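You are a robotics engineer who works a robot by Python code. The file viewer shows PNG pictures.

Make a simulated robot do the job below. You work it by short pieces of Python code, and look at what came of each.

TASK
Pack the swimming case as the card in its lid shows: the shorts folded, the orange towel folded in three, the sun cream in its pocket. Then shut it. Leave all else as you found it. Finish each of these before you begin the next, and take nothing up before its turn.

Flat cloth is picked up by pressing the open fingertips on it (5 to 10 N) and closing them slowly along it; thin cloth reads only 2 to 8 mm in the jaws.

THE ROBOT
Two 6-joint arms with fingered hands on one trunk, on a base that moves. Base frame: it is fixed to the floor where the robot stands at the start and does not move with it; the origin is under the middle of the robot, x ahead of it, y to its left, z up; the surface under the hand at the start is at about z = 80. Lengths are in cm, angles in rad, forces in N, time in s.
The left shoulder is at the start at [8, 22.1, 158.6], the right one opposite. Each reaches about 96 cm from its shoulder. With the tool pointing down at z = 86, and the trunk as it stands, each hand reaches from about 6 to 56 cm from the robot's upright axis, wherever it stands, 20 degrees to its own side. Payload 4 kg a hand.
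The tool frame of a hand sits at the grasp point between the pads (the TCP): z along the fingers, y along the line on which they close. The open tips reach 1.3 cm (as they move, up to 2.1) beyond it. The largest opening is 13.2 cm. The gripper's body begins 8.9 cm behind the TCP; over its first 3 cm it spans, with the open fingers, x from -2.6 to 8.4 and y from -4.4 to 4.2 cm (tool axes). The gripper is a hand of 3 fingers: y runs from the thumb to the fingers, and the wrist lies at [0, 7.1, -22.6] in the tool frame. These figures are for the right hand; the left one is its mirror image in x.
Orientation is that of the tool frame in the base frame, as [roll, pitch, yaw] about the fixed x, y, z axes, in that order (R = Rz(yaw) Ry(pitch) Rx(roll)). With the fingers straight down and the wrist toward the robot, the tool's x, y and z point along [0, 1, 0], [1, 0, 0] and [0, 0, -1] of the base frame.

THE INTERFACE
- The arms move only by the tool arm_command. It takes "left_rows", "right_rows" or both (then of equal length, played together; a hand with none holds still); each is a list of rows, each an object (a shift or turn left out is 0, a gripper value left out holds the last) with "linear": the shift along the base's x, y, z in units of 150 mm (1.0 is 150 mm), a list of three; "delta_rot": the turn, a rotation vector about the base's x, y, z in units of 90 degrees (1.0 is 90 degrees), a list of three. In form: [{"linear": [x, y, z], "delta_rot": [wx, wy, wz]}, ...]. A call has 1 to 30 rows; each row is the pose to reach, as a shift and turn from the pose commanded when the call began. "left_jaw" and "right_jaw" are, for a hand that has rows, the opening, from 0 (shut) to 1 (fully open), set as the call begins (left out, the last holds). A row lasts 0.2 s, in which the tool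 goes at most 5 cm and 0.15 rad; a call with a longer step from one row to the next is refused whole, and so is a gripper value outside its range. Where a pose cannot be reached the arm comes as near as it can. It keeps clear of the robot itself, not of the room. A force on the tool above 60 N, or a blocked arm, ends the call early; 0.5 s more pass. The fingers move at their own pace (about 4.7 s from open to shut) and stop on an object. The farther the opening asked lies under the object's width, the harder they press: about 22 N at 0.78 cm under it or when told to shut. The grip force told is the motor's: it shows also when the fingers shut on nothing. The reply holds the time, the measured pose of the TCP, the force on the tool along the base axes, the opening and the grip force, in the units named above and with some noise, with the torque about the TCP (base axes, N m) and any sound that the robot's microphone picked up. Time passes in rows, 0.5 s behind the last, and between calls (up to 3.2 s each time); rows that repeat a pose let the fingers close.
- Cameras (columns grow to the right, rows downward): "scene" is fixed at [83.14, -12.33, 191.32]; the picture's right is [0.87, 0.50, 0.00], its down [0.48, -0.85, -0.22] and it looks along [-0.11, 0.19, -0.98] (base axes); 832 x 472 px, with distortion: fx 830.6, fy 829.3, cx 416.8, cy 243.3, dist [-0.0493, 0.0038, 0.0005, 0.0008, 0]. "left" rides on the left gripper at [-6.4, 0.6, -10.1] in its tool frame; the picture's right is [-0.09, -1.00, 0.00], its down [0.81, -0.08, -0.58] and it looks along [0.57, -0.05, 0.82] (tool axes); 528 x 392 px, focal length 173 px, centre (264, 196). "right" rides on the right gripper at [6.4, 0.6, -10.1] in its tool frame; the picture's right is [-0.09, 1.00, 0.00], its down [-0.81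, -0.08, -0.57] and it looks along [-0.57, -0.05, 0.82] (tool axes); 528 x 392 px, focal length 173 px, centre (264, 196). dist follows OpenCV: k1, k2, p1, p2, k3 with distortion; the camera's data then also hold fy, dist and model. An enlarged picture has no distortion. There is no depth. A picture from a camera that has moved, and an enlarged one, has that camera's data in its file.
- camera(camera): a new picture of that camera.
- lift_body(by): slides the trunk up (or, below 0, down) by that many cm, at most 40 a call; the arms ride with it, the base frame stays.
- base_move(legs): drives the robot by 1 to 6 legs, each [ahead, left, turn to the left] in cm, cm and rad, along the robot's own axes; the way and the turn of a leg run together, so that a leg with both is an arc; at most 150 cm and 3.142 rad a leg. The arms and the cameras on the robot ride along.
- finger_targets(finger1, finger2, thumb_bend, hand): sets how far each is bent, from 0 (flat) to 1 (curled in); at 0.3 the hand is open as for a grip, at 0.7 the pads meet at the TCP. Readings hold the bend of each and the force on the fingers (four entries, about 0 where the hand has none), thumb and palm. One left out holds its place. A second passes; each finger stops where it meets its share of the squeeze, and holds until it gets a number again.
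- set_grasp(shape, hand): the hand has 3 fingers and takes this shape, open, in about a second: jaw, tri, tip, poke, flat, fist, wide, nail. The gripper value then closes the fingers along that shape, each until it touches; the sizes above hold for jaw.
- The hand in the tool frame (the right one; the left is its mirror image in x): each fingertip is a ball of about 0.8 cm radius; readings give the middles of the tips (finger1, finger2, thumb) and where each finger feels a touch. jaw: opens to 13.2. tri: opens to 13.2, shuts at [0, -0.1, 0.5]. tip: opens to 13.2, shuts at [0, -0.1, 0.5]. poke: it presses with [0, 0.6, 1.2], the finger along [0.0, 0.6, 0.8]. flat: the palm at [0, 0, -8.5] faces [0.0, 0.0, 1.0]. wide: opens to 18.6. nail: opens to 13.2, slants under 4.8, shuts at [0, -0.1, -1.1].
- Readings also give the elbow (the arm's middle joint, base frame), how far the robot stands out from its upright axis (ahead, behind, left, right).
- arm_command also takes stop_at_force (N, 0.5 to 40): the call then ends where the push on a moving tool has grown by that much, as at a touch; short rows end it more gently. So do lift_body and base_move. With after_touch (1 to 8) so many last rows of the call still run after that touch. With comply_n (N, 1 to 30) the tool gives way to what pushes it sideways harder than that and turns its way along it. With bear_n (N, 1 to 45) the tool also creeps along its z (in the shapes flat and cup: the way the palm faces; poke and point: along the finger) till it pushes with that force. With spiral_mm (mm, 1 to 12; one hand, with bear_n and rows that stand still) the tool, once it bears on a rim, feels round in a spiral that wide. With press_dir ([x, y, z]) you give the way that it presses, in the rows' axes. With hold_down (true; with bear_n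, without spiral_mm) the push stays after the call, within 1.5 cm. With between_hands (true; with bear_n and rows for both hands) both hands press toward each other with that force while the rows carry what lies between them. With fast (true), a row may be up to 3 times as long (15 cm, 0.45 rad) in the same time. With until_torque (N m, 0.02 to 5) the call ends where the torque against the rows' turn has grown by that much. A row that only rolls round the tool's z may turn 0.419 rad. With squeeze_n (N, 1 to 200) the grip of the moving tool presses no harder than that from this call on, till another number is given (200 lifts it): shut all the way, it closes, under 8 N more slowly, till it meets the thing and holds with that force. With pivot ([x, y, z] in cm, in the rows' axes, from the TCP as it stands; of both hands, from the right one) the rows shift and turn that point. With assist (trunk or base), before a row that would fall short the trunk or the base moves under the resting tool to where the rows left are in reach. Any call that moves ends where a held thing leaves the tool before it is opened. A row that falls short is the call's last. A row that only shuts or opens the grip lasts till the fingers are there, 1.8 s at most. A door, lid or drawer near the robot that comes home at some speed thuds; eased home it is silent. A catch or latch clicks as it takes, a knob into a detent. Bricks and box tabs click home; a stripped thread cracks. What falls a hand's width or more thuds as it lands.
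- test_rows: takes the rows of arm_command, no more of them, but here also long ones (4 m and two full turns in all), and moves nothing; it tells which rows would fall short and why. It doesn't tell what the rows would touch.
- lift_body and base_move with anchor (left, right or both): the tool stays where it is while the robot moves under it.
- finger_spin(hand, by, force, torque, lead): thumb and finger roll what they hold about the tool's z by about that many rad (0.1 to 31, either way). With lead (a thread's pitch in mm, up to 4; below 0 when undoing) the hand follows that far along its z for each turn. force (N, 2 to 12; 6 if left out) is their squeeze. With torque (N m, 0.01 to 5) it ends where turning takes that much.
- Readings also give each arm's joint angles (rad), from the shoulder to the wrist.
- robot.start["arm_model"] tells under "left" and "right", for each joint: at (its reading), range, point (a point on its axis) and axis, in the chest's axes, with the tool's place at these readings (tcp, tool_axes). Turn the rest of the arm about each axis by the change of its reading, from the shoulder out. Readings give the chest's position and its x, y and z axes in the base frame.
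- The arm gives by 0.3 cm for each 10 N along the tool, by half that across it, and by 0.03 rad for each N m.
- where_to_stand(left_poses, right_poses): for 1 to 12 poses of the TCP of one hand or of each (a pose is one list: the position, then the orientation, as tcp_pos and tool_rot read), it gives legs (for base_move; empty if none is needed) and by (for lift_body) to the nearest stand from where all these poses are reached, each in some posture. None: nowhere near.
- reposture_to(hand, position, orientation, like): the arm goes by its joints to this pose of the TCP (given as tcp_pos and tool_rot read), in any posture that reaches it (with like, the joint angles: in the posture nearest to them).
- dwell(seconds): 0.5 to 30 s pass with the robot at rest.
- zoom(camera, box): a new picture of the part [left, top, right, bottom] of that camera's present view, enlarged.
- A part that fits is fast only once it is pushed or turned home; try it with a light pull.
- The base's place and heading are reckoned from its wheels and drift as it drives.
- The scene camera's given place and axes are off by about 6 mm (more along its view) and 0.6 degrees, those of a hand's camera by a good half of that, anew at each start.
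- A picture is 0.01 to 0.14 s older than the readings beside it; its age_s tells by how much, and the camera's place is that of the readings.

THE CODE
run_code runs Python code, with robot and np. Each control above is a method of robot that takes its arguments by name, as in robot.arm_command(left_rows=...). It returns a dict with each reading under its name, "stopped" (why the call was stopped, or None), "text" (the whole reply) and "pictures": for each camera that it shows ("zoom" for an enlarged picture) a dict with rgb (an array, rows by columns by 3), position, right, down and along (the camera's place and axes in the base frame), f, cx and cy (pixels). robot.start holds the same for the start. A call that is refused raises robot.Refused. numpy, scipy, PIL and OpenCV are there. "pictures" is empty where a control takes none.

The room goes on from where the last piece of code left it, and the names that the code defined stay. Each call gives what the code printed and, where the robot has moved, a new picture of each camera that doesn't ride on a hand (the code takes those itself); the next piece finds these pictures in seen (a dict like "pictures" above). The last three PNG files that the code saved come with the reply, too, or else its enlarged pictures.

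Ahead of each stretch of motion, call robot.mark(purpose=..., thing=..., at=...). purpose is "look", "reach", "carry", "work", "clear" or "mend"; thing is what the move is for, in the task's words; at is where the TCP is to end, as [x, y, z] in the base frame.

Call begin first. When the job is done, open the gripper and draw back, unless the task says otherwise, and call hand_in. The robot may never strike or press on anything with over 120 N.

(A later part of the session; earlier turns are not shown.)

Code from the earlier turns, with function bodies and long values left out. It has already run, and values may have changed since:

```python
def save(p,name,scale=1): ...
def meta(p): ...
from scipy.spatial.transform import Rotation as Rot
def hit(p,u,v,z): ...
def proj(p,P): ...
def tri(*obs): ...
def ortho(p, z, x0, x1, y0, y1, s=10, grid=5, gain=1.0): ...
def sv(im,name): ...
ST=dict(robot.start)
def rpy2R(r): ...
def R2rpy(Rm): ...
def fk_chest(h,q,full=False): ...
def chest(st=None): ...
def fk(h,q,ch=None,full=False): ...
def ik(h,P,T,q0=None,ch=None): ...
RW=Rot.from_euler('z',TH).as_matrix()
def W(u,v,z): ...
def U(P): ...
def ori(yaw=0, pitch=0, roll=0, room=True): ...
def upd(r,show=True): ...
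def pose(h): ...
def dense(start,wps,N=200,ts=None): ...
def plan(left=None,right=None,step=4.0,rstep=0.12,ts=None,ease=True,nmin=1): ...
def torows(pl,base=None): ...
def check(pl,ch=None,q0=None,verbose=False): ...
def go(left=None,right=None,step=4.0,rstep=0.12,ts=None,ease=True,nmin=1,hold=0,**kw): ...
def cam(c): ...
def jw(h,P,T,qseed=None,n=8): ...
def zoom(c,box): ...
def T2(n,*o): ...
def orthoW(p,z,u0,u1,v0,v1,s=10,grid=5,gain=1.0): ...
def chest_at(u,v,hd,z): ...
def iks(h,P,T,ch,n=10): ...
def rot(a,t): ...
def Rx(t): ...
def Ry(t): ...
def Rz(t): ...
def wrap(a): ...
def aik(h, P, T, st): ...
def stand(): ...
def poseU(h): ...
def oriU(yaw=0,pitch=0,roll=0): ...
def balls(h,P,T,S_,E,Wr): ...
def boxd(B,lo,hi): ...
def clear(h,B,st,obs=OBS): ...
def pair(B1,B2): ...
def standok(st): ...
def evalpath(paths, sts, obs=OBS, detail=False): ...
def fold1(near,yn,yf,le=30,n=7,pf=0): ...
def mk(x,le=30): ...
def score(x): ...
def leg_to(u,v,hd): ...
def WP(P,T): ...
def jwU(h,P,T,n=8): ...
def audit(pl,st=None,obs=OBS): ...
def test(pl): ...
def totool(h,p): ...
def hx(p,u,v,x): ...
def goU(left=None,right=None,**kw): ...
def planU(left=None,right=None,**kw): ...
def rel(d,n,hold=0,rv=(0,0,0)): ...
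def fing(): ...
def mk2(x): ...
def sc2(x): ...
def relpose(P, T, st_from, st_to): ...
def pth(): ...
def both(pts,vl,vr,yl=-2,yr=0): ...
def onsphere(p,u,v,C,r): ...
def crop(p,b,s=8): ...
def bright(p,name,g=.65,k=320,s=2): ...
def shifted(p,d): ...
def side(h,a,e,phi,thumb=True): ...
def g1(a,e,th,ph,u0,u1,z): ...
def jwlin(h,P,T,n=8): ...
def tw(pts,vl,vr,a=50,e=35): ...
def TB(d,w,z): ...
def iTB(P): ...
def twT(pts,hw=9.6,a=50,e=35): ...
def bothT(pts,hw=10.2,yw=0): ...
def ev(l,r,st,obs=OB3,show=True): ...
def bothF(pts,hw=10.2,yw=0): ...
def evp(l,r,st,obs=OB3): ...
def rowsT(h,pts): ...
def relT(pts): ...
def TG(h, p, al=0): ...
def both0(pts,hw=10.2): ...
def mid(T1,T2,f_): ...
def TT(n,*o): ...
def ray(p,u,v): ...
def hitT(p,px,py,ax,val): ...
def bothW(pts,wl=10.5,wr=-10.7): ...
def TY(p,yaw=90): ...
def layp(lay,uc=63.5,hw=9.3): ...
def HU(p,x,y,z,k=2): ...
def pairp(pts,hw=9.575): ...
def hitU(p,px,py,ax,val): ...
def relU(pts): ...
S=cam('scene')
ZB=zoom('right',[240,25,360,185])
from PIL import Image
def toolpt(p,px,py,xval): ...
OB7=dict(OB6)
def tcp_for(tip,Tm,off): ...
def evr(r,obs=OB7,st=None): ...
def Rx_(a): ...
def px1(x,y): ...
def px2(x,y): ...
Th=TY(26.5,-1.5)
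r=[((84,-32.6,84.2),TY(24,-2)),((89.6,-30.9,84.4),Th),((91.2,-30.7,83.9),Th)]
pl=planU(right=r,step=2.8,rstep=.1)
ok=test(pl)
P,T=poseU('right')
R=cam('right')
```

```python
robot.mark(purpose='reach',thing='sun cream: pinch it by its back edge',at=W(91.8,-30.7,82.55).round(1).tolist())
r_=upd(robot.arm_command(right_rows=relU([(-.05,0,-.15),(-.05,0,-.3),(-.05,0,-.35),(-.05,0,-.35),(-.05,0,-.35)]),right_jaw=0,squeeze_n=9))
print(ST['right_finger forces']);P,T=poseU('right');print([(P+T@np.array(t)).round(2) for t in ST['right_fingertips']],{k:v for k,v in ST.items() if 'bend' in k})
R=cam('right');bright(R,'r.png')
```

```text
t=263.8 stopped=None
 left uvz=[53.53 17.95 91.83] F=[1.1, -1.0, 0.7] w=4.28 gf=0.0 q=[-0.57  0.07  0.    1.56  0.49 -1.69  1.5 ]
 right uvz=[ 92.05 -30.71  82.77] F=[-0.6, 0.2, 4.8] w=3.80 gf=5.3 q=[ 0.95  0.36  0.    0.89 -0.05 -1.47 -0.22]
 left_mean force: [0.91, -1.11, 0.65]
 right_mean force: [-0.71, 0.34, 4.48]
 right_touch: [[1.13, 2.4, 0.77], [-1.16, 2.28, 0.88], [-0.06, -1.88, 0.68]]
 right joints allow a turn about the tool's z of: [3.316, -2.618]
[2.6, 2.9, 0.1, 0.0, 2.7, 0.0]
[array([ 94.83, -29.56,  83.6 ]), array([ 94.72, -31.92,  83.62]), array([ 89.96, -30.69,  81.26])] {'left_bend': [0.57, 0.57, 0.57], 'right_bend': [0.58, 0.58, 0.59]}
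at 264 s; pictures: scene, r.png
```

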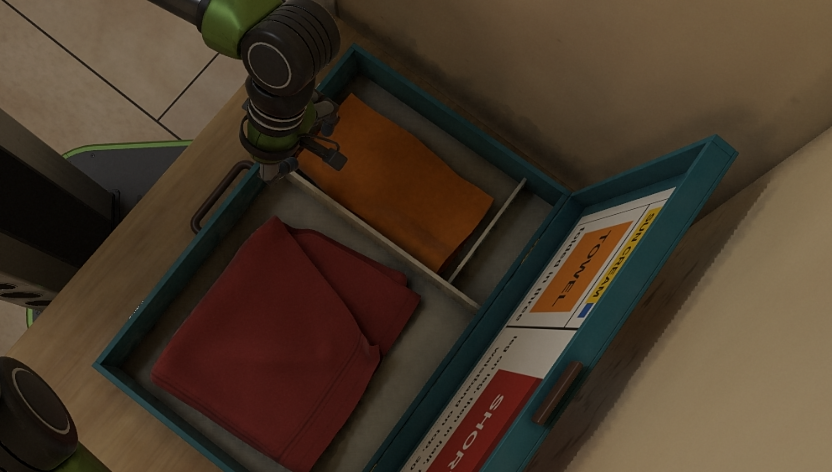

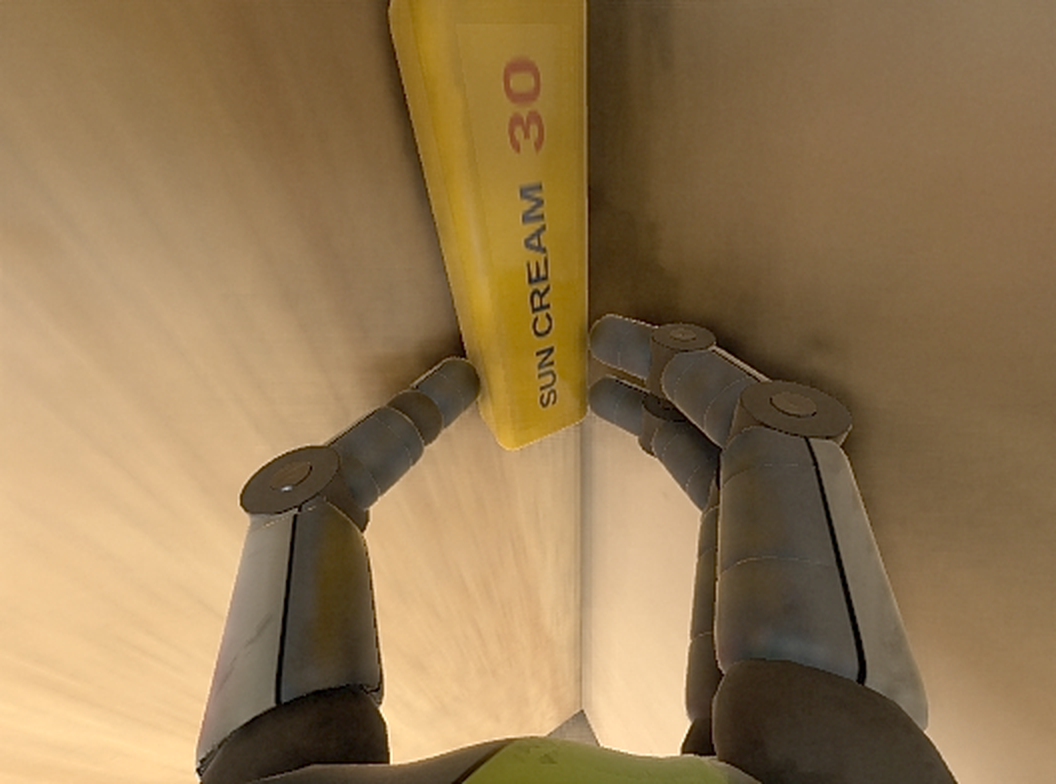

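```python
robot.mark(purpose='work',thing='sun cream: draw it out from the wall',at=W(82.3,-33.9,82.8).round(1).tolist())
fs=[.03,.1,.21,.35,.5,.65,.8,.93,1]
r_=upd(robot.arm_command(right_rows=relU([(-9.7*f_,-3.2*min(1,f_*1.1),.1) for f_ in fs])))
print(ST['right_finger forces']);P,T=poseU('right');print([(P+T@np.array(t)).round(2) for t in ST['right_fingertips']])
R=cam('right');bright(R,'r.png')
```

```text
t=266.1 stopped=None
 left uvz=[53.53 17.94 91.83] F=[0.6, -0.9, 0.6] w=4.28 gf=0.1 q=[-0.58  0.08  0.    1.56  0.49 -1.69  1.5 ]
 right uvz=[ 82.3  -33.89  82.81] F=[0.1, 0.6, 3.3] w=3.78 gf=5.1 q=[ 1.09  0.1   0.    1.26 -0.08 -1.57 -0.36]
 right_touch: [[1.11, 2.26, 0.92], [-1.23, 2.2, 0.94], [-0.03, -1.95, 0.69]]
 right joints allow a turn about the tool's z of: [3.491, -2.443]
[2.1, 2.7, 0.0, 0.0, 2.3, 0.0]
[array([ 85.08, -32.74,  83.63]), array([ 84.97, -35.1 ,  83.66]), array([ 80.21, -33.82,  81.39])]
at 266 s; pictures: scene, r.png
```

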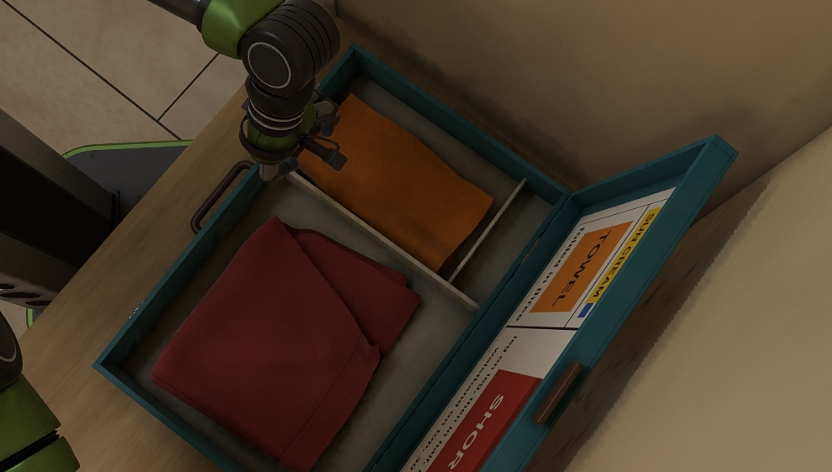

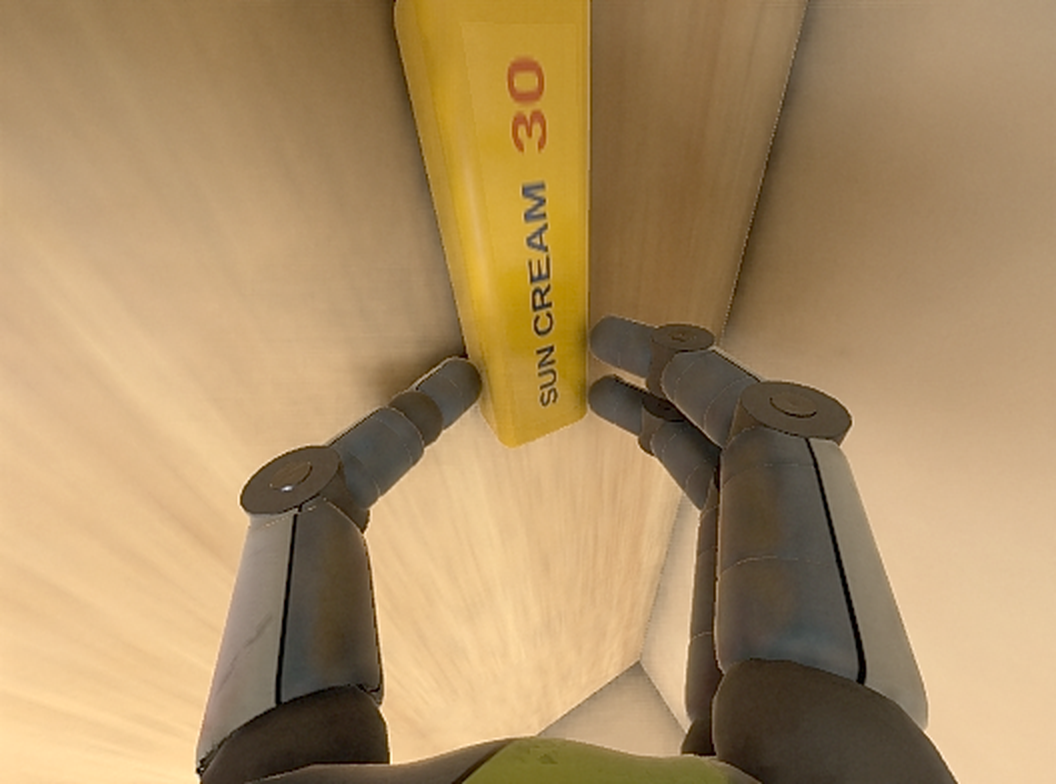

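```python
print('far edge',HU(R,588,300,82.8),HU(R,590,0,82.8),'near',HU(R,465,350,80.4),HU(R,395,20,80.4),'end',HU(R,513,447,82.9))
Tg=TY(3,-1.5);Pg=np.array([82.88,-33.7,82.6])
r=[((82.4,-33.85,82.85),TY(24,-1.5)),((82.65,-33.8,82.8),TY(15,-1.5)),(Pg,Tg)]
pl=planU(right=r,step=2,rstep=.08);audit(pl,obs=OB7);ok=test(pl)
robot.mark(purpose='reach',thing='sun cream: grip its sides',at=W(*Pg).round(1).tolist())
if ok:
    rows=torows(pl)['right_rows'];rows=[{'linear':[0,0,0],'delta_rot':[0,0,0]}]+rows
    r_=upd(robot.arm_command(right_rows=rows,right_jaw=5.3/13.2))
    print(ST['right_finger forces'])
    if max(ST['right_finger forces'])<.6: r_=upd(robot.arm_command(right_rows=relU([(0,0,0)]*2),right_jaw=0,squeeze_n=15))
print(ST['right_finger forces']);P,T=poseU('right');print([(P+T@np.array(t)).round(2) for t in ST['right_fingertips']],ST['right_fingertips'])
R=cam('right');bright(R,'r.png')
```

```text
far edge [84.9, -31.8, 82.8] [85.0, -24.9, 82.8] near [81.0, -33.4, 80.4] [81.2, -24.6, 80.4] end [81.3, -36.6, 82.9]
rows 7 joint margin 0.19 {'rback': 3.1, 'rlid1': 5.7, 'rpost': 3.5, 'rrail': 3.3, 'lcaseF': 4.6, 'ldiv': 5.2, 'lbody': 5.1}
in reach
t=269.2 stopped=None
 left uvz=[53.53 17.95 91.84] F=[0.9, -1.2, 0.7] w=4.28 gf=0.1 q=[-0.57  0.07  0.    1.56  0.49 -1.69  1.5 ]
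 right uvz=[ 82.86 -33.72  82.53] F=[-0.6, 0.3, 0.1] w=5.25 gf=0.0 q=[ 1.01  0.44  0.    0.75 -0.18 -1.81 -0.27]
 right joints allow a turn about the tool's z of: [3.316, -2.618]
[0.0, 0.0, 0.0, 0.0, 0.0, 0.0]
t=270.9 stopped=None
 left uvz=[53.54 17.94 91.84] F=[0.9, -1.1, 0.7] w=4.28 gf=0.0 q=[-0.57  0.07  0.    1.56  0.49 -1.69  1.5 ]
 right uvz=[ 82.84 -33.72  82.46] F=[-0.6, 0.3, 0.3] w=3.42 gf=14.7 q=[ 1.01  0.44  0.    0.74 -0.18 -1.81 -0.27]
 left_mean force: [0.91, -1.11, 0.63]
 right_mean force: [-0.59, 0.41, 0.19]
 right_touch: [[1.11, 1.95, 0.46], [-1.28, 2.06, 0.55], [-0.01, -1.72, 0.42]]
 right joints allow a turn about the tool's z of: [3.316, -2.618]
[7.5, 7.8, 0.0, 0.1, 15.3, 0.0]
[array([ 85.52, -32.56,  82.1 ]), array([ 85.36, -35.04,  82.13]), array([ 80.41, -33.62,  81.95])] [[1.23, 2.63, 0.49], [-1.25, 2.54, 0.46], [0.03, -2.45, 0.39]]
at 271 s; pictures: scene, r.png
```

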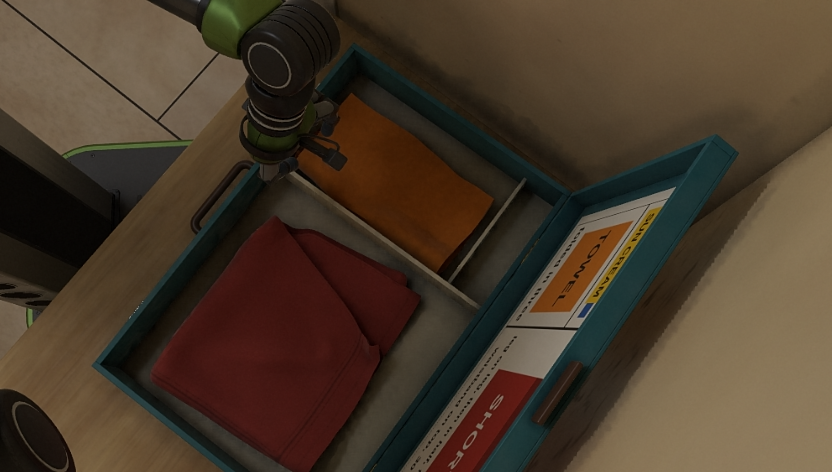

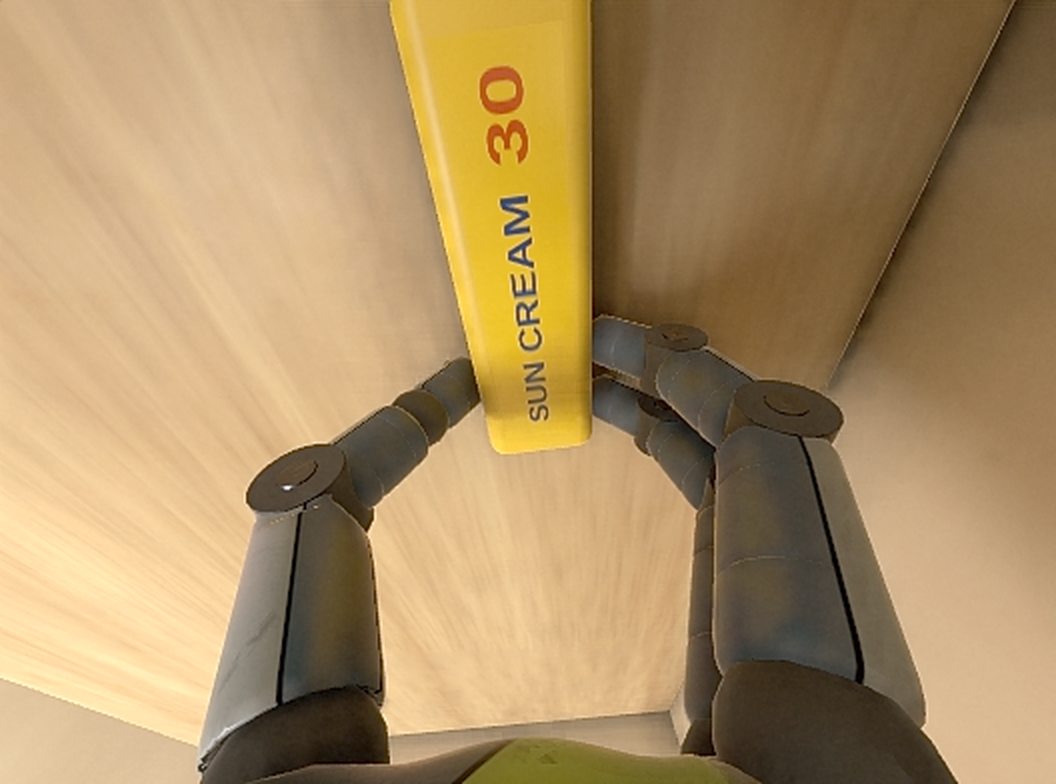

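```python
def Ry_(a): return Rot.from_euler('y',a,degrees=True).as_matrix()
Tplace=Ry_(-5)@Rx_(30)@TY(0,180.3)
BP=np.array([[x,y,z] for x in(-2.9,3,9.3) for y in(-1.72,2.0) for z in(-.55,2.25)]+[[11.8,.14+dy,.85+dz] for dy,dz in((1.2,0),(-1.2,0),(0,1.2),(0,-1.2))])
def bclear(pl,obs=OB7):
    P_,R_=pl['right'];out={}
    for i in range(len(P_)):
        B=np.array([np.r_[U(P_[i]+R_[i].as_matrix()@b_),0] for b_ in BP])
        for k_,b_ in obs.items(): out[k_]=min(out.get(k_,99),boxd(B,*b_))
    print('bottle',{k:round(float(v),1) for k,v in out.items() if v<4})
r=[((81.8,-33.7,85),TY(10,0)),((78,-33,89.5),TY(19,8)),((75,-29,93),TY(25,25)),((73.5,-15,95.3),TY(23,62)),((75,4,97.5),Rx_(8)@TY(9,115)),((78,21,98.3),Ry_(-3)@Rx_(21)@TY(0,163)),((80.2,28,96.8),Tplace)]
pl=planU(right=r,step=4,rstep=.135);audit(pl,obs=OB7);bclear(pl);ok=test(pl)
print(np.array([r[-1][0]+Tplace@b_ for b_ in BP]).round(1))
```

```text
rows 27 joint margin 0.11 {'rback': 5.1, 'rlid1': 2.0, 'rlid2': 1.6, 'rlid3': 4.9, 'rpost': 4.1, 'rrail': 2.9, 'rbody': 5.8, 'lcaseF': 4.6, 'ldiv': 5.2, 'lbody': 5.1}
bottle {'caseR': 1.8, 'caseB': 1.9, 'lid1': 1.8}
right hand would fall short: row 27 (row 27: the arm is stretched; short by 1.0 cm and 3.508 rad; another posture of the arm reaches the last pose; with assist the robot looks for a place from which the rows are in reach)
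right fingertips at the last pose, as now bent (base frame): [[80.4, 17.9, 95.6], [80.5, 20.0, 96.8], [85.4, 18.4, 96.7]]
[[81.7 30.2 98.9]
 [81.9 31.6 96.5]
 [78.  30.2 98.5]
 [78.2 31.6 96.1]
 [82.  25.1 95.9]
 [82.2 26.5 93.5]
 [78.3 25.1 95.6]
 [78.5 26.5 93.2]
 [82.3 19.7 92.8]
 [82.5 21.1 90.4]
 [78.6 19.7 92.5]
 [78.8 21.1 90.1]
 [79.5 18.2 90.1]
 [81.9 18.2 90.3]
 [80.8 18.8 89.1]
 [80.6 17.6 91.2]]
at 271 s; pictures: scene
```

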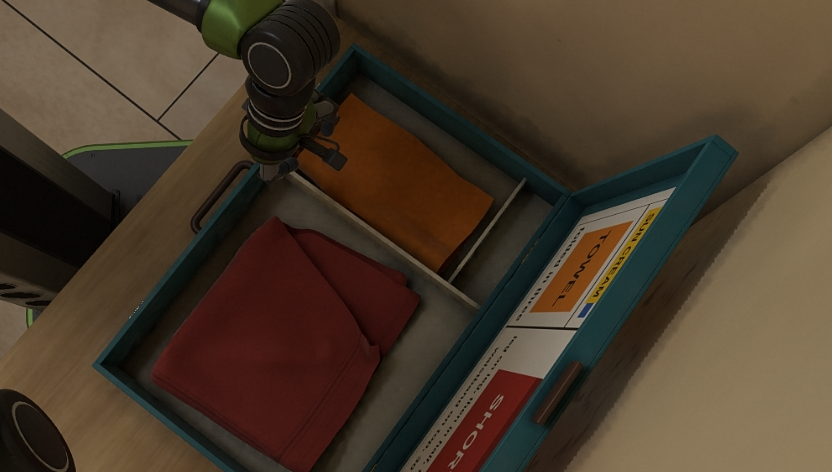

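```python
Tplace=Rx_(30)@Ry_(-5)@TY(0,180.3)
r1=r[:3]
pl=planU(right=r1,step=3,rstep=.12);audit(pl,obs=OB7);bclear(pl);ok=test(pl)
robot.mark(purpose='carry',thing='sun cream: to its pocket',at=W(80.3,28,96.8).round(1).tolist())
if ok: r_=goU(right=r1,step=3,rstep=.12)
Rg=R;R=cam('right');bright(R,'r.png');print(ST['right_finger forces'])
```

```text
rows 7 joint margin 0.1 {'rback': 4.8, 'rlid1': 5.9, 'rpost': 3.9, 'rrail': 2.6, 'lcaseF': 4.6, 'ldiv': 5.2, 'lbody': 5.1}
bottle {'caseR': 1.7, 'caseB': 1.9, 'lid1': 3.5}
in reach
t=272.9 stopped=None
 left uvz=[53.59 17.81 91.84] F=[1.5, -1.0, 1.3] w=4.28 gf=0.1 q=[-0.57  0.08  0.    1.56  0.49 -1.69  1.5 ]
 right uvz=[ 75.13 -29.37  93.24] F=[0.0, -6.5, 2.3] w=3.46 gf=15.1 q=[ 1.06 -0.14  0.    1.83 -0.2  -1.86 -0.84]
 right_touch: [[1.1, 2.04, 0.47], [-1.24, 1.94, 0.51], [-0.03, -1.74, 0.4]]
 right joints allow a turn about the tool's z of: [0.349, -1.92]
[7.4, 8.4, 0.1, 0.0, 16.2, 0.1]
at 273 s; pictures: scene, r.png
```

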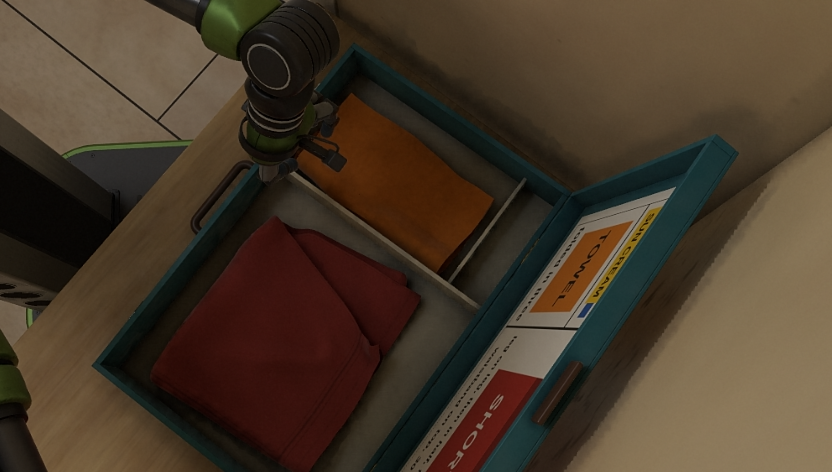

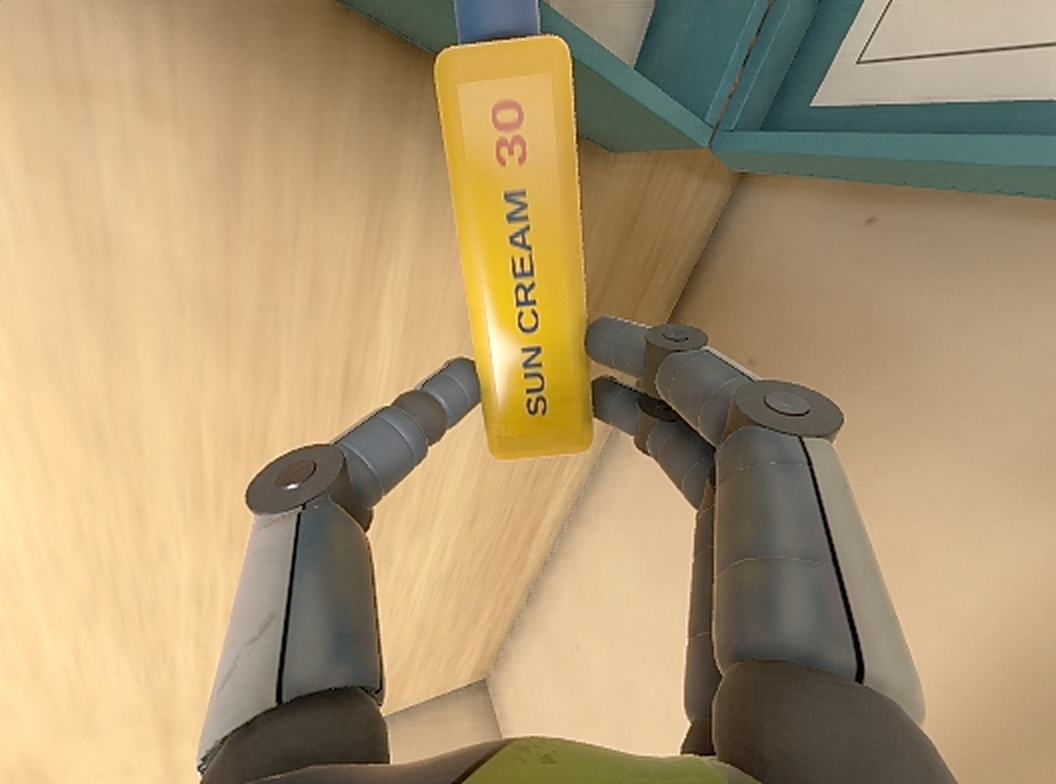

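```python
from scipy.optimize import least_squares
Pg_,Tg_=RW@np.array([82.84,-33.72,82.46]),None
# landmarks on the top face, taken from the picture at the grip (z=83.0)
def lmk(p,pts,z): return np.array([U(hit(p,x/2,y/2,z)) for x,y in pts])
LM=lmk(Rg,[(502,66),(538,421),(514,196),(528,350)],83.05)
Tg0=TY(3,-1.5);Pg0=np.array([82.84,-33.72,82.46]);LMt=(LM-Pg0)@Tg0;print(LMt.round(2))
obs2=np.array([(507,99),(537,416),(515,190),(527,334)])/2
def fitb(p,obs2):
    P,T=pose('right')
    def res(x):
        Q=(LMt-[0,0,.45])@Rot.from_rotvec([0,x[0],x[3]]).as_matrix().T+[x[1],x[4],.45+x[2]]
        return np.r_[(proj(p,P+Q@T.T)-obs2).ravel(),x[1]*2,x[2]*2,x[4]*4]
    s_=least_squares(res,np.zeros(5));print('angle',np.degrees(s_.x[[0,3]]).round(1),'shift',s_.x[[1,2,4]].round(2),'res',s_.fun.round(1));x=s_.x
    return lambda B:(B-[0,0,.45])@Rot.from_rotvec([0,x[0],x[3]]).as_matrix().T+[x[1],x[4],.45+x[2]]
fb=fitb(R,obs2);BP0=BP.copy();BP1=fb(BP0);P,T=poseU('right');print((P+BP1@T.T).round(1))
print(ST.get('right_torque'),[k for k in ST if 'right' in k])
print('case corner',HU(R,711,148,87.3),HU(R,612,152,80.2))
S2=cam('scene');print(shifted(S,S2) if False else '')
d_=np.abs(np.asarray(S2['rgb']).astype(int)-np.asarray(S['rgb']).astype(int)).sum(2);Image.fromarray(np.clip(d_*3,0,255).astype('uint8')).resize((1248,708)).save('z3.png')
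```

```text
[[ 7.9   0.28 -0.58]
 [-1.5   0.29 -0.58]
 [ 5.59  0.25 -0.58]
 [ 1.39  0.2  -0.58]]
angle [-20.4  -0.6] shift [-0.13  0.28  0.01] res [ 0.1 -0.1  0.1  0.4 -0.1  0.2 -0.2 -0.4 -0.3  0.6  0. ]
[[ 74.3 -32.5  93.6]
 [ 75.8 -32.9  91.3]
 [ 77.4 -31.   95.2]
 [ 78.8 -31.5  92.8]
 [ 72.7 -27.2  91.7]
 [ 74.2 -27.6  89.4]
 [ 75.8 -25.7  93.3]
 [ 77.2 -26.1  90.9]
 [ 71.  -21.4  89.7]
 [ 72.5 -21.9  87.3]
 [ 74.1 -20.   91.3]
 [ 75.5 -20.4  88.9]
 [ 73.6 -18.2  89. ]
 [ 71.6 -19.1  88. ]
 [ 73.2 -18.8  87.5]
 [ 72.  -18.5  89.5]]
None ['right_tcp_pos', 'right_tool_rot', 'right_ft_force', 'right_wrist_torque', 'right_gripper_width', 'right_gripper_force', 'right_shape', 'right_bend', 'right_finger forces', 'right_fingertips', 'right_joint angles', 'right_elbow', "right joints allow a turn about the tool's z of", 'right_mean force', 'right_touch', 'stopped in row 5 (right hand)']
case corner [85.1, -18.5, 87.3] [84.3, -18.8, 80.2]
at 273 s; pictures: z3.png
```

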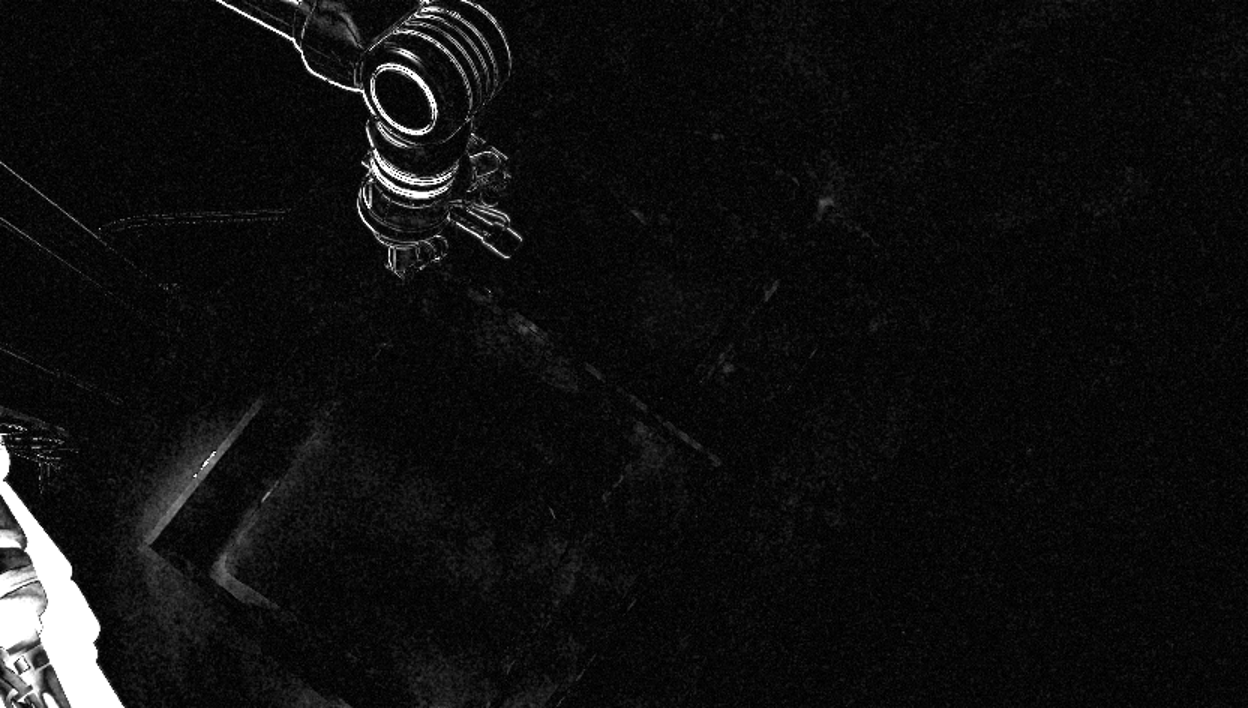

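```python
r=[((75.6,-31.8,92.2),TY(23,24)),((76.5,-33.4,88),TY(14,20)),((77.5,-34.3,84.2),TY(5,16))]
pl=planU(right=r,step=2.2,rstep=.1);audit(pl,obs=OB7);BP=BP1;bclear(pl);ok=test(pl)
robot.mark(purpose='mend',thing='sun cream: set it down to grip it anew',at=W(77.5,-34.3,82.7).round(1).tolist())
if ok:
    r_=goU(right=r,step=2.2,rstep=.1,squeeze_n=19)
    r_=goU(right=[((77.6,-34.3,82.3),TY(3,16))],step=.5,stop_at_force=4)
R=cam('right');bright(R,'r.png');print(ST['right_finger forces'])
```

```text
rows 7 joint margin 0.13 {'rpost': 5.5, 'rrail': 4.9, 'lcaseF': 4.7, 'ldiv': 5.2, 'lbody': 5.0}
bottle {'caseR': 0.2}
in reach
t=274.9 stopped=None
 left uvz=[53.51 17.95 91.84] F=[0.9, -1.1, 0.6] w=4.28 gf=0.1 q=[-0.57  0.07  0.    1.56  0.49 -1.69  1.5 ]
 right uvz=[ 77.37 -33.97  84.06] F=[-0.1, 0.1, 1.8] w=3.42 gf=19.2 q=[ 1.03  0.19  0.    1.17 -0.34 -1.87 -0.63]
 right_touch: [[1.07, 1.96, 0.41], [-1.22, 2.04, 0.46], [0.03, -1.8, 0.42]]
 right joints allow a turn about the tool's z of: [3.665, -2.269]
t=276.6 stopped=stopped in row 5 (right hand): the force on the tool changed by as much as was asked; the commanded pose now lies on the row's line, as far along as the tool got
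 left uvz=[53.59 17.91 91.83] F=[0.4, -1.5, 1.4] w=4.28 gf=0.1 q=[-0.58  0.08  0.    1.56  0.49 -1.69  1.5 ]
 right uvz=[ 77.57 -34.19  82.63] F=[-0.7, 0.6, 2.2] w=3.44 gf=18.8 q=[ 1.02  0.23  0.    1.07 -0.35 -1.84 -0.61]
 right_touch: [[1.07, 1.98, 0.43], [-1.23, 2.05, 0.52], [0.01, -1.8, 0.4]]
 right joints allow a turn about the tool's z of: [3.665, -2.269]
 stopped in row 5 (right hand): the force on the tool changed by as much as was asked; the commanded pose now lies on the row's line, as far along as the tool got
[11.0, 8.6, 0.1, 0.0, 19.7, 0.0]
at 277 s; pictures: scene, r.png
```

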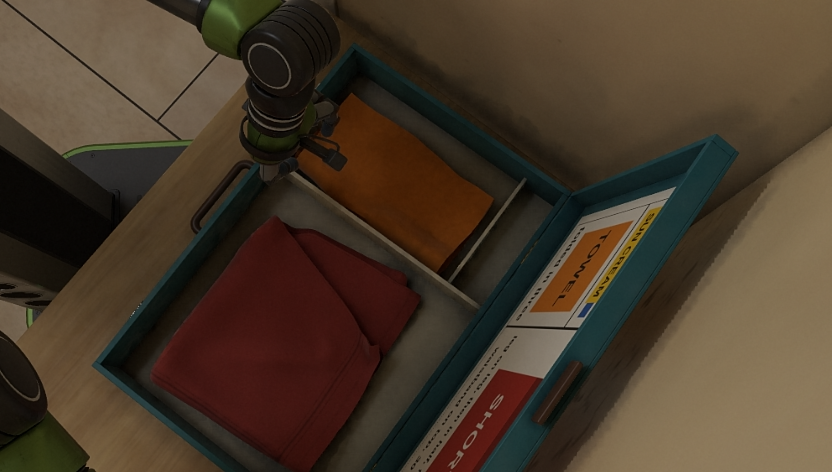

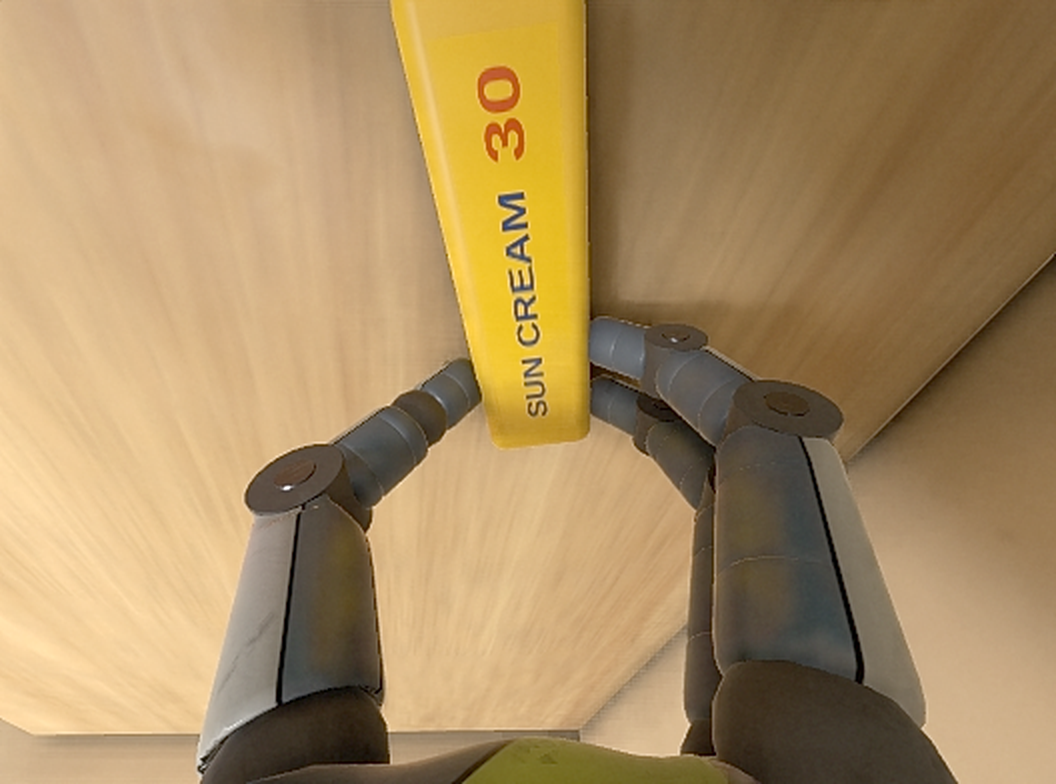

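```python
P,T=poseU('right');dx=T[:,0]*1.25;dx[2]=82.22-P[2]
robot.mark(purpose='mend',thing='sun cream: grip it anew',at=W(*(P+dx)).round(1).tolist())
r_=upd(robot.arm_command(right_rows=relU([dx*f_ for f_ in(0,0,.3,.7,1)]),right_jaw=4.4/13.2))
r_=upd(robot.arm_command(right_rows=relU([(0,0,0)]*2),right_jaw=0,squeeze_n=21))
R=cam('right');bright(R,'r.png');print(ST['right_finger forces'],ST['right_fingertips'],poseU('right')[1].round(3))
```

```text
t=278.8 stopped=None
 left uvz=[53.54 17.94 91.84] F=[0.1, -1.7, 1.4] w=4.28 gf=0.1 q=[-0.57  0.07  0.    1.56  0.49 -1.69  1.5 ]
 right uvz=[ 77.18 -32.99  82.18] F=[-0.4, 0.0, 0.3] w=4.24 gf=0.1 q=[ 1.    0.21  0.    1.09 -0.35 -1.83 -0.57]
 right joints allow a turn about the tool's z of: [3.665, -2.269]
t=280.0 stopped=None
 left uvz=[53.55 17.94 91.84] F=[0.2, -1.4, 1.2] w=4.28 gf=0.0 q=[-0.57  0.07  0.    1.56  0.49 -1.69  1.5 ]
 right uvz=[ 77.21 -32.99  82.16] F=[-0.1, 0.2, 0.2] w=3.32 gf=21.4 q=[ 1.    0.21  0.    1.09 -0.35 -1.83 -0.57]
 left_mean force: [0.46, -1.66, 1.2]
 right_mean force: [-0.15, -0.02, 0.33]
 right_touch: [[1.13, 2.02, 0.48], [-1.21, 1.99, 0.54], [-0.01, -1.82, 0.39]]
 right joints allow a turn about the tool's z of: [3.665, -2.269]
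[10.8, 10.4, 0.0, 0.1, 21.3, 0.0] [[1.21, 2.48, 0.52], [-1.21, 2.49, 0.49], [-0.05, -2.4, 0.28]] [[-0.274  0.96   0.056]
 [ 0.962  0.273  0.014]
 [-0.002  0.058 -0.998]]
at 280 s; pictures: scene, r.png
```

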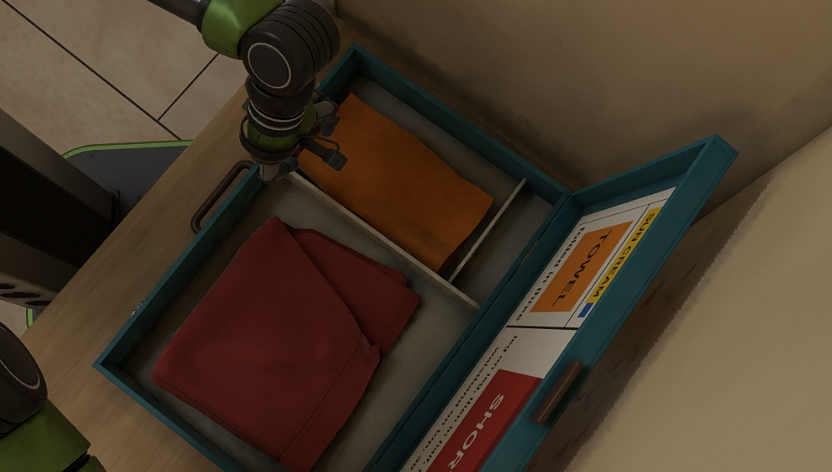

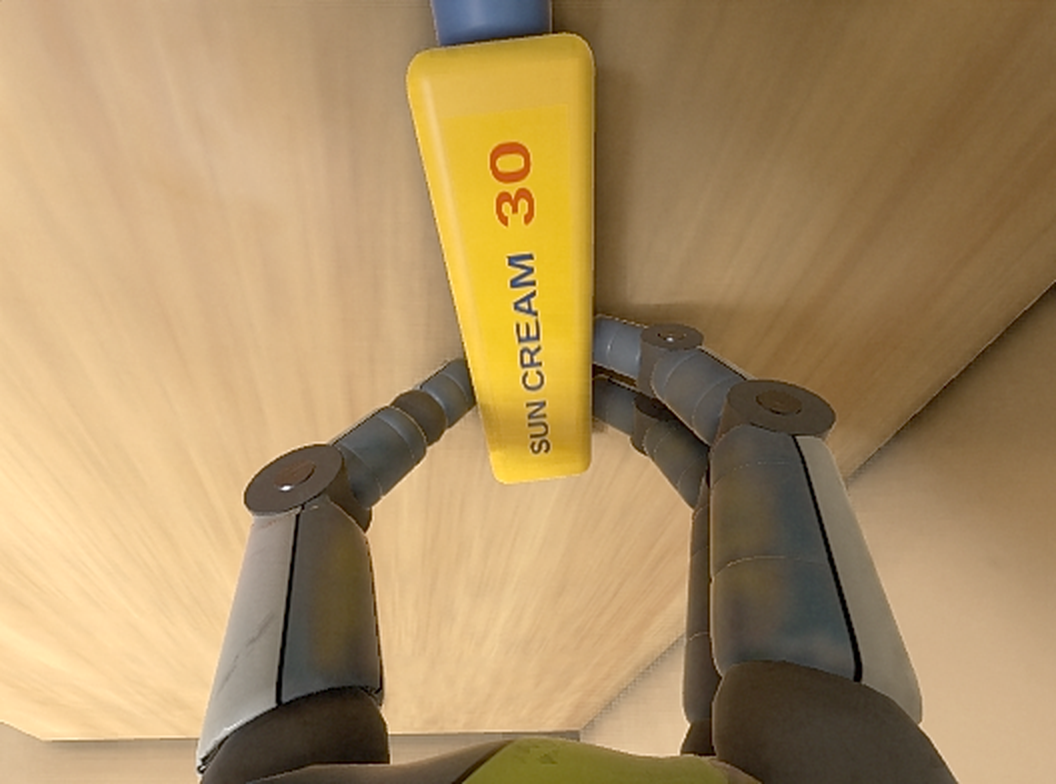

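```python
Pg0,Tg0=poseU('right');LM=lmk(R,[(510,142),(541,454),(521,254),(530,391)],83.05);LMt=(LM-Pg0)@Tg0;print(LMt.round(2))
print(((lmk(R,[(500,483),(586,474),(410,60),(594,50)],82.9)-Pg0)@Tg0).round(2))
BP0=np.array([[x,y,z] for x in(-4.15,2,8.05) for y in(-1.82,2.0) for z in(-.85,1.95)]+[[10.55,.1+dy,.55+dz] for dy,dz in((1.2,0),(-1.2,0),(0,1.2),(0,-1.2))]);BP=BP0
r=[((76.6,-33,86),TY(11,18)),((75.2,-32.2,90),TY(19,25)),((74.3,-30.5,93.5),TY(24,35))]
pl=planU(right=r,step=2.5,rstep=.12);audit(pl,obs=OB7);bclear(pl);ok=test(pl)
robot.mark(purpose='carry',thing='sun cream: to its pocket',at=W(80.3,27,97).round(1).tolist())
if ok: r_=goU(right=r,step=2.5,rstep=.12)
Rg=R;R=cam('right');bright(R,'r.png');print(ST['right_finger forces'])
```

```text
[[ 6.6   0.28 -0.89]
 [-2.91  0.28 -0.87]
 [ 4.27  0.28 -0.88]
 [ 0.    0.13 -0.88]]
[[-4.44 -1.48 -0.82]
 [-4.46  2.   -0.62]
 [ 8.08 -1.52 -0.84]
 [ 7.92  2.11 -0.64]]
rows 6 joint margin 0.15 {'rpost': 5.9, 'rrail': 5.9, 'lcaseF': 4.6, 'ldiv': 5.2, 'lbody': 5.0}
bottle {'caseR': 3.0}
in reach
t=281.9 stopped=None
 left uvz=[53.56 17.93 91.83] F=[0.6, -1.4, 1.4] w=4.28 gf=0.1 q=[-0.58  0.08  0.    1.56  0.49 -1.69  1.5 ]
 right uvz=[ 74.3  -30.5   93.54] F=[-0.8, 0.7, -0.7] w=3.32 gf=21.1 q=[ 1.11 -0.13  0.    1.83 -0.25 -1.83 -1.07]
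 right_touch: [[1.05, 1.97, 0.45], [-1.19, 2.02, 0.45], [-0.01, -1.72, 0.48]]
 right joints allow a turn about the tool's z of: [0.349, -1.745]
[10.6, 10.3, 0.0, 0.0, 21.5, 0.0]
at 282 s; pictures: scene, r.png
```

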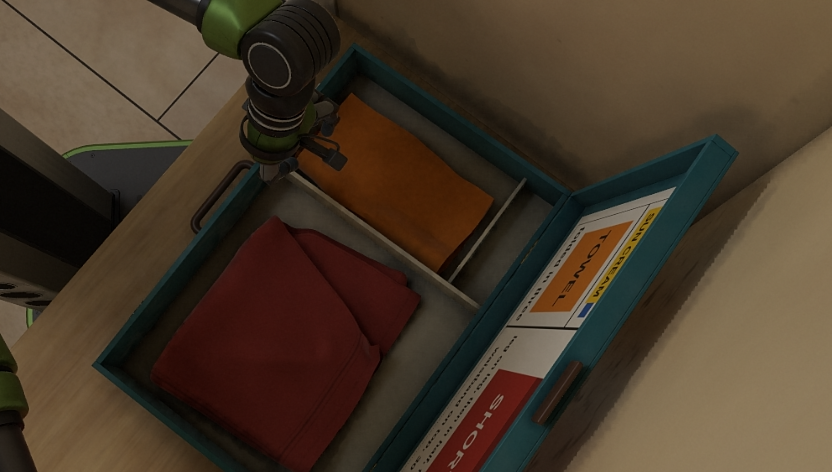

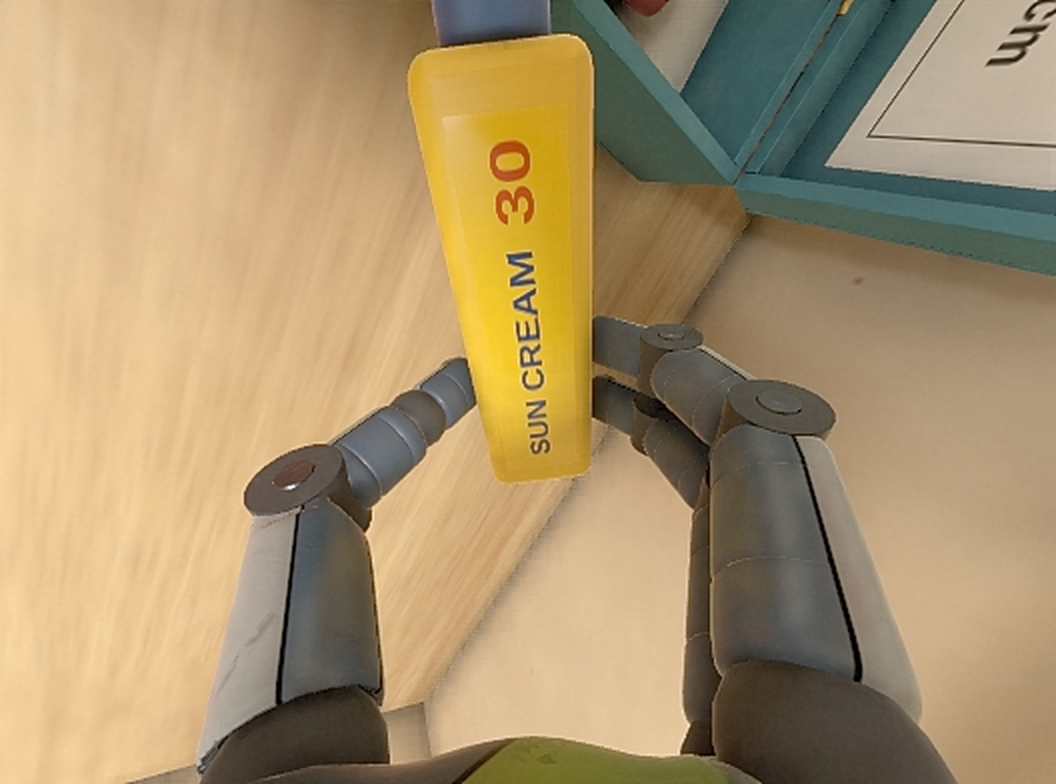

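```python
Tplace=Rx_(36)@Ry_(-4)@TY(0,180.3)
r=[((73.5,-16,95.5),TY(22,67)),((75,3,97.5),Rx_(9)@TY(9,117)),((78,19.5,98),Rx_(25)@Ry_(-2)@TY(0,164)),((80.4,26,95.8),Tplace)]
pl=planU(right=r,step=4,rstep=.13);audit(pl,obs=OB7);bclear(pl);ok=test(pl)
robot.mark(purpose='carry',thing='sun cream: to its pocket',at=W(*r[-1][0]).round(1).tolist())
if ok: r_=goU(right=r,step=4,rstep=.13)
R=cam('right');bright(R,'r.png');print(ST['right_finger forces']);S=cam('scene');bright(zoom('scene',[400,130,620,350]),'z2.png')
```

```text
rows 22 joint margin 0.13 {'rlid1': 1.1, 'rlid2': 1.4, 'rlid3': 5.5, 'rbody': 5.9, 'lcaseF': 4.6, 'ldiv': 5.2, 'lbody': 5.0}
bottle {'caseB': 2.2, 'div': 3.7, 'lid1': 1.9, 'lid2': 3.7}
in reach
t=287.5 stopped=None
 left uvz=[53.52 17.99 91.83] F=[0.6, -1.8, 1.7] w=4.28 gf=0.0 q=[-0.58  0.07  0.    1.56  0.49 -1.69  1.5 ]
 right uvz=[80.4  25.97 95.8 ] F=[-0.5, 0.6, -1.2] w=3.34 gf=20.8 q=[-0.11  0.16  0.    1.41 -0.34 -0.66 -1.91]
 right_touch: [[1.14, 1.92, 0.45], [-1.2, 1.87, 0.53], [0.03, -1.86, 0.41]]
 right joints allow a turn about the tool's z of: [5.411, -0.349]
[10.4, 11.1, 0.0, 0.0, 21.3, 0.1]
at 287 s; pictures: scene, r.png, z2.png
```

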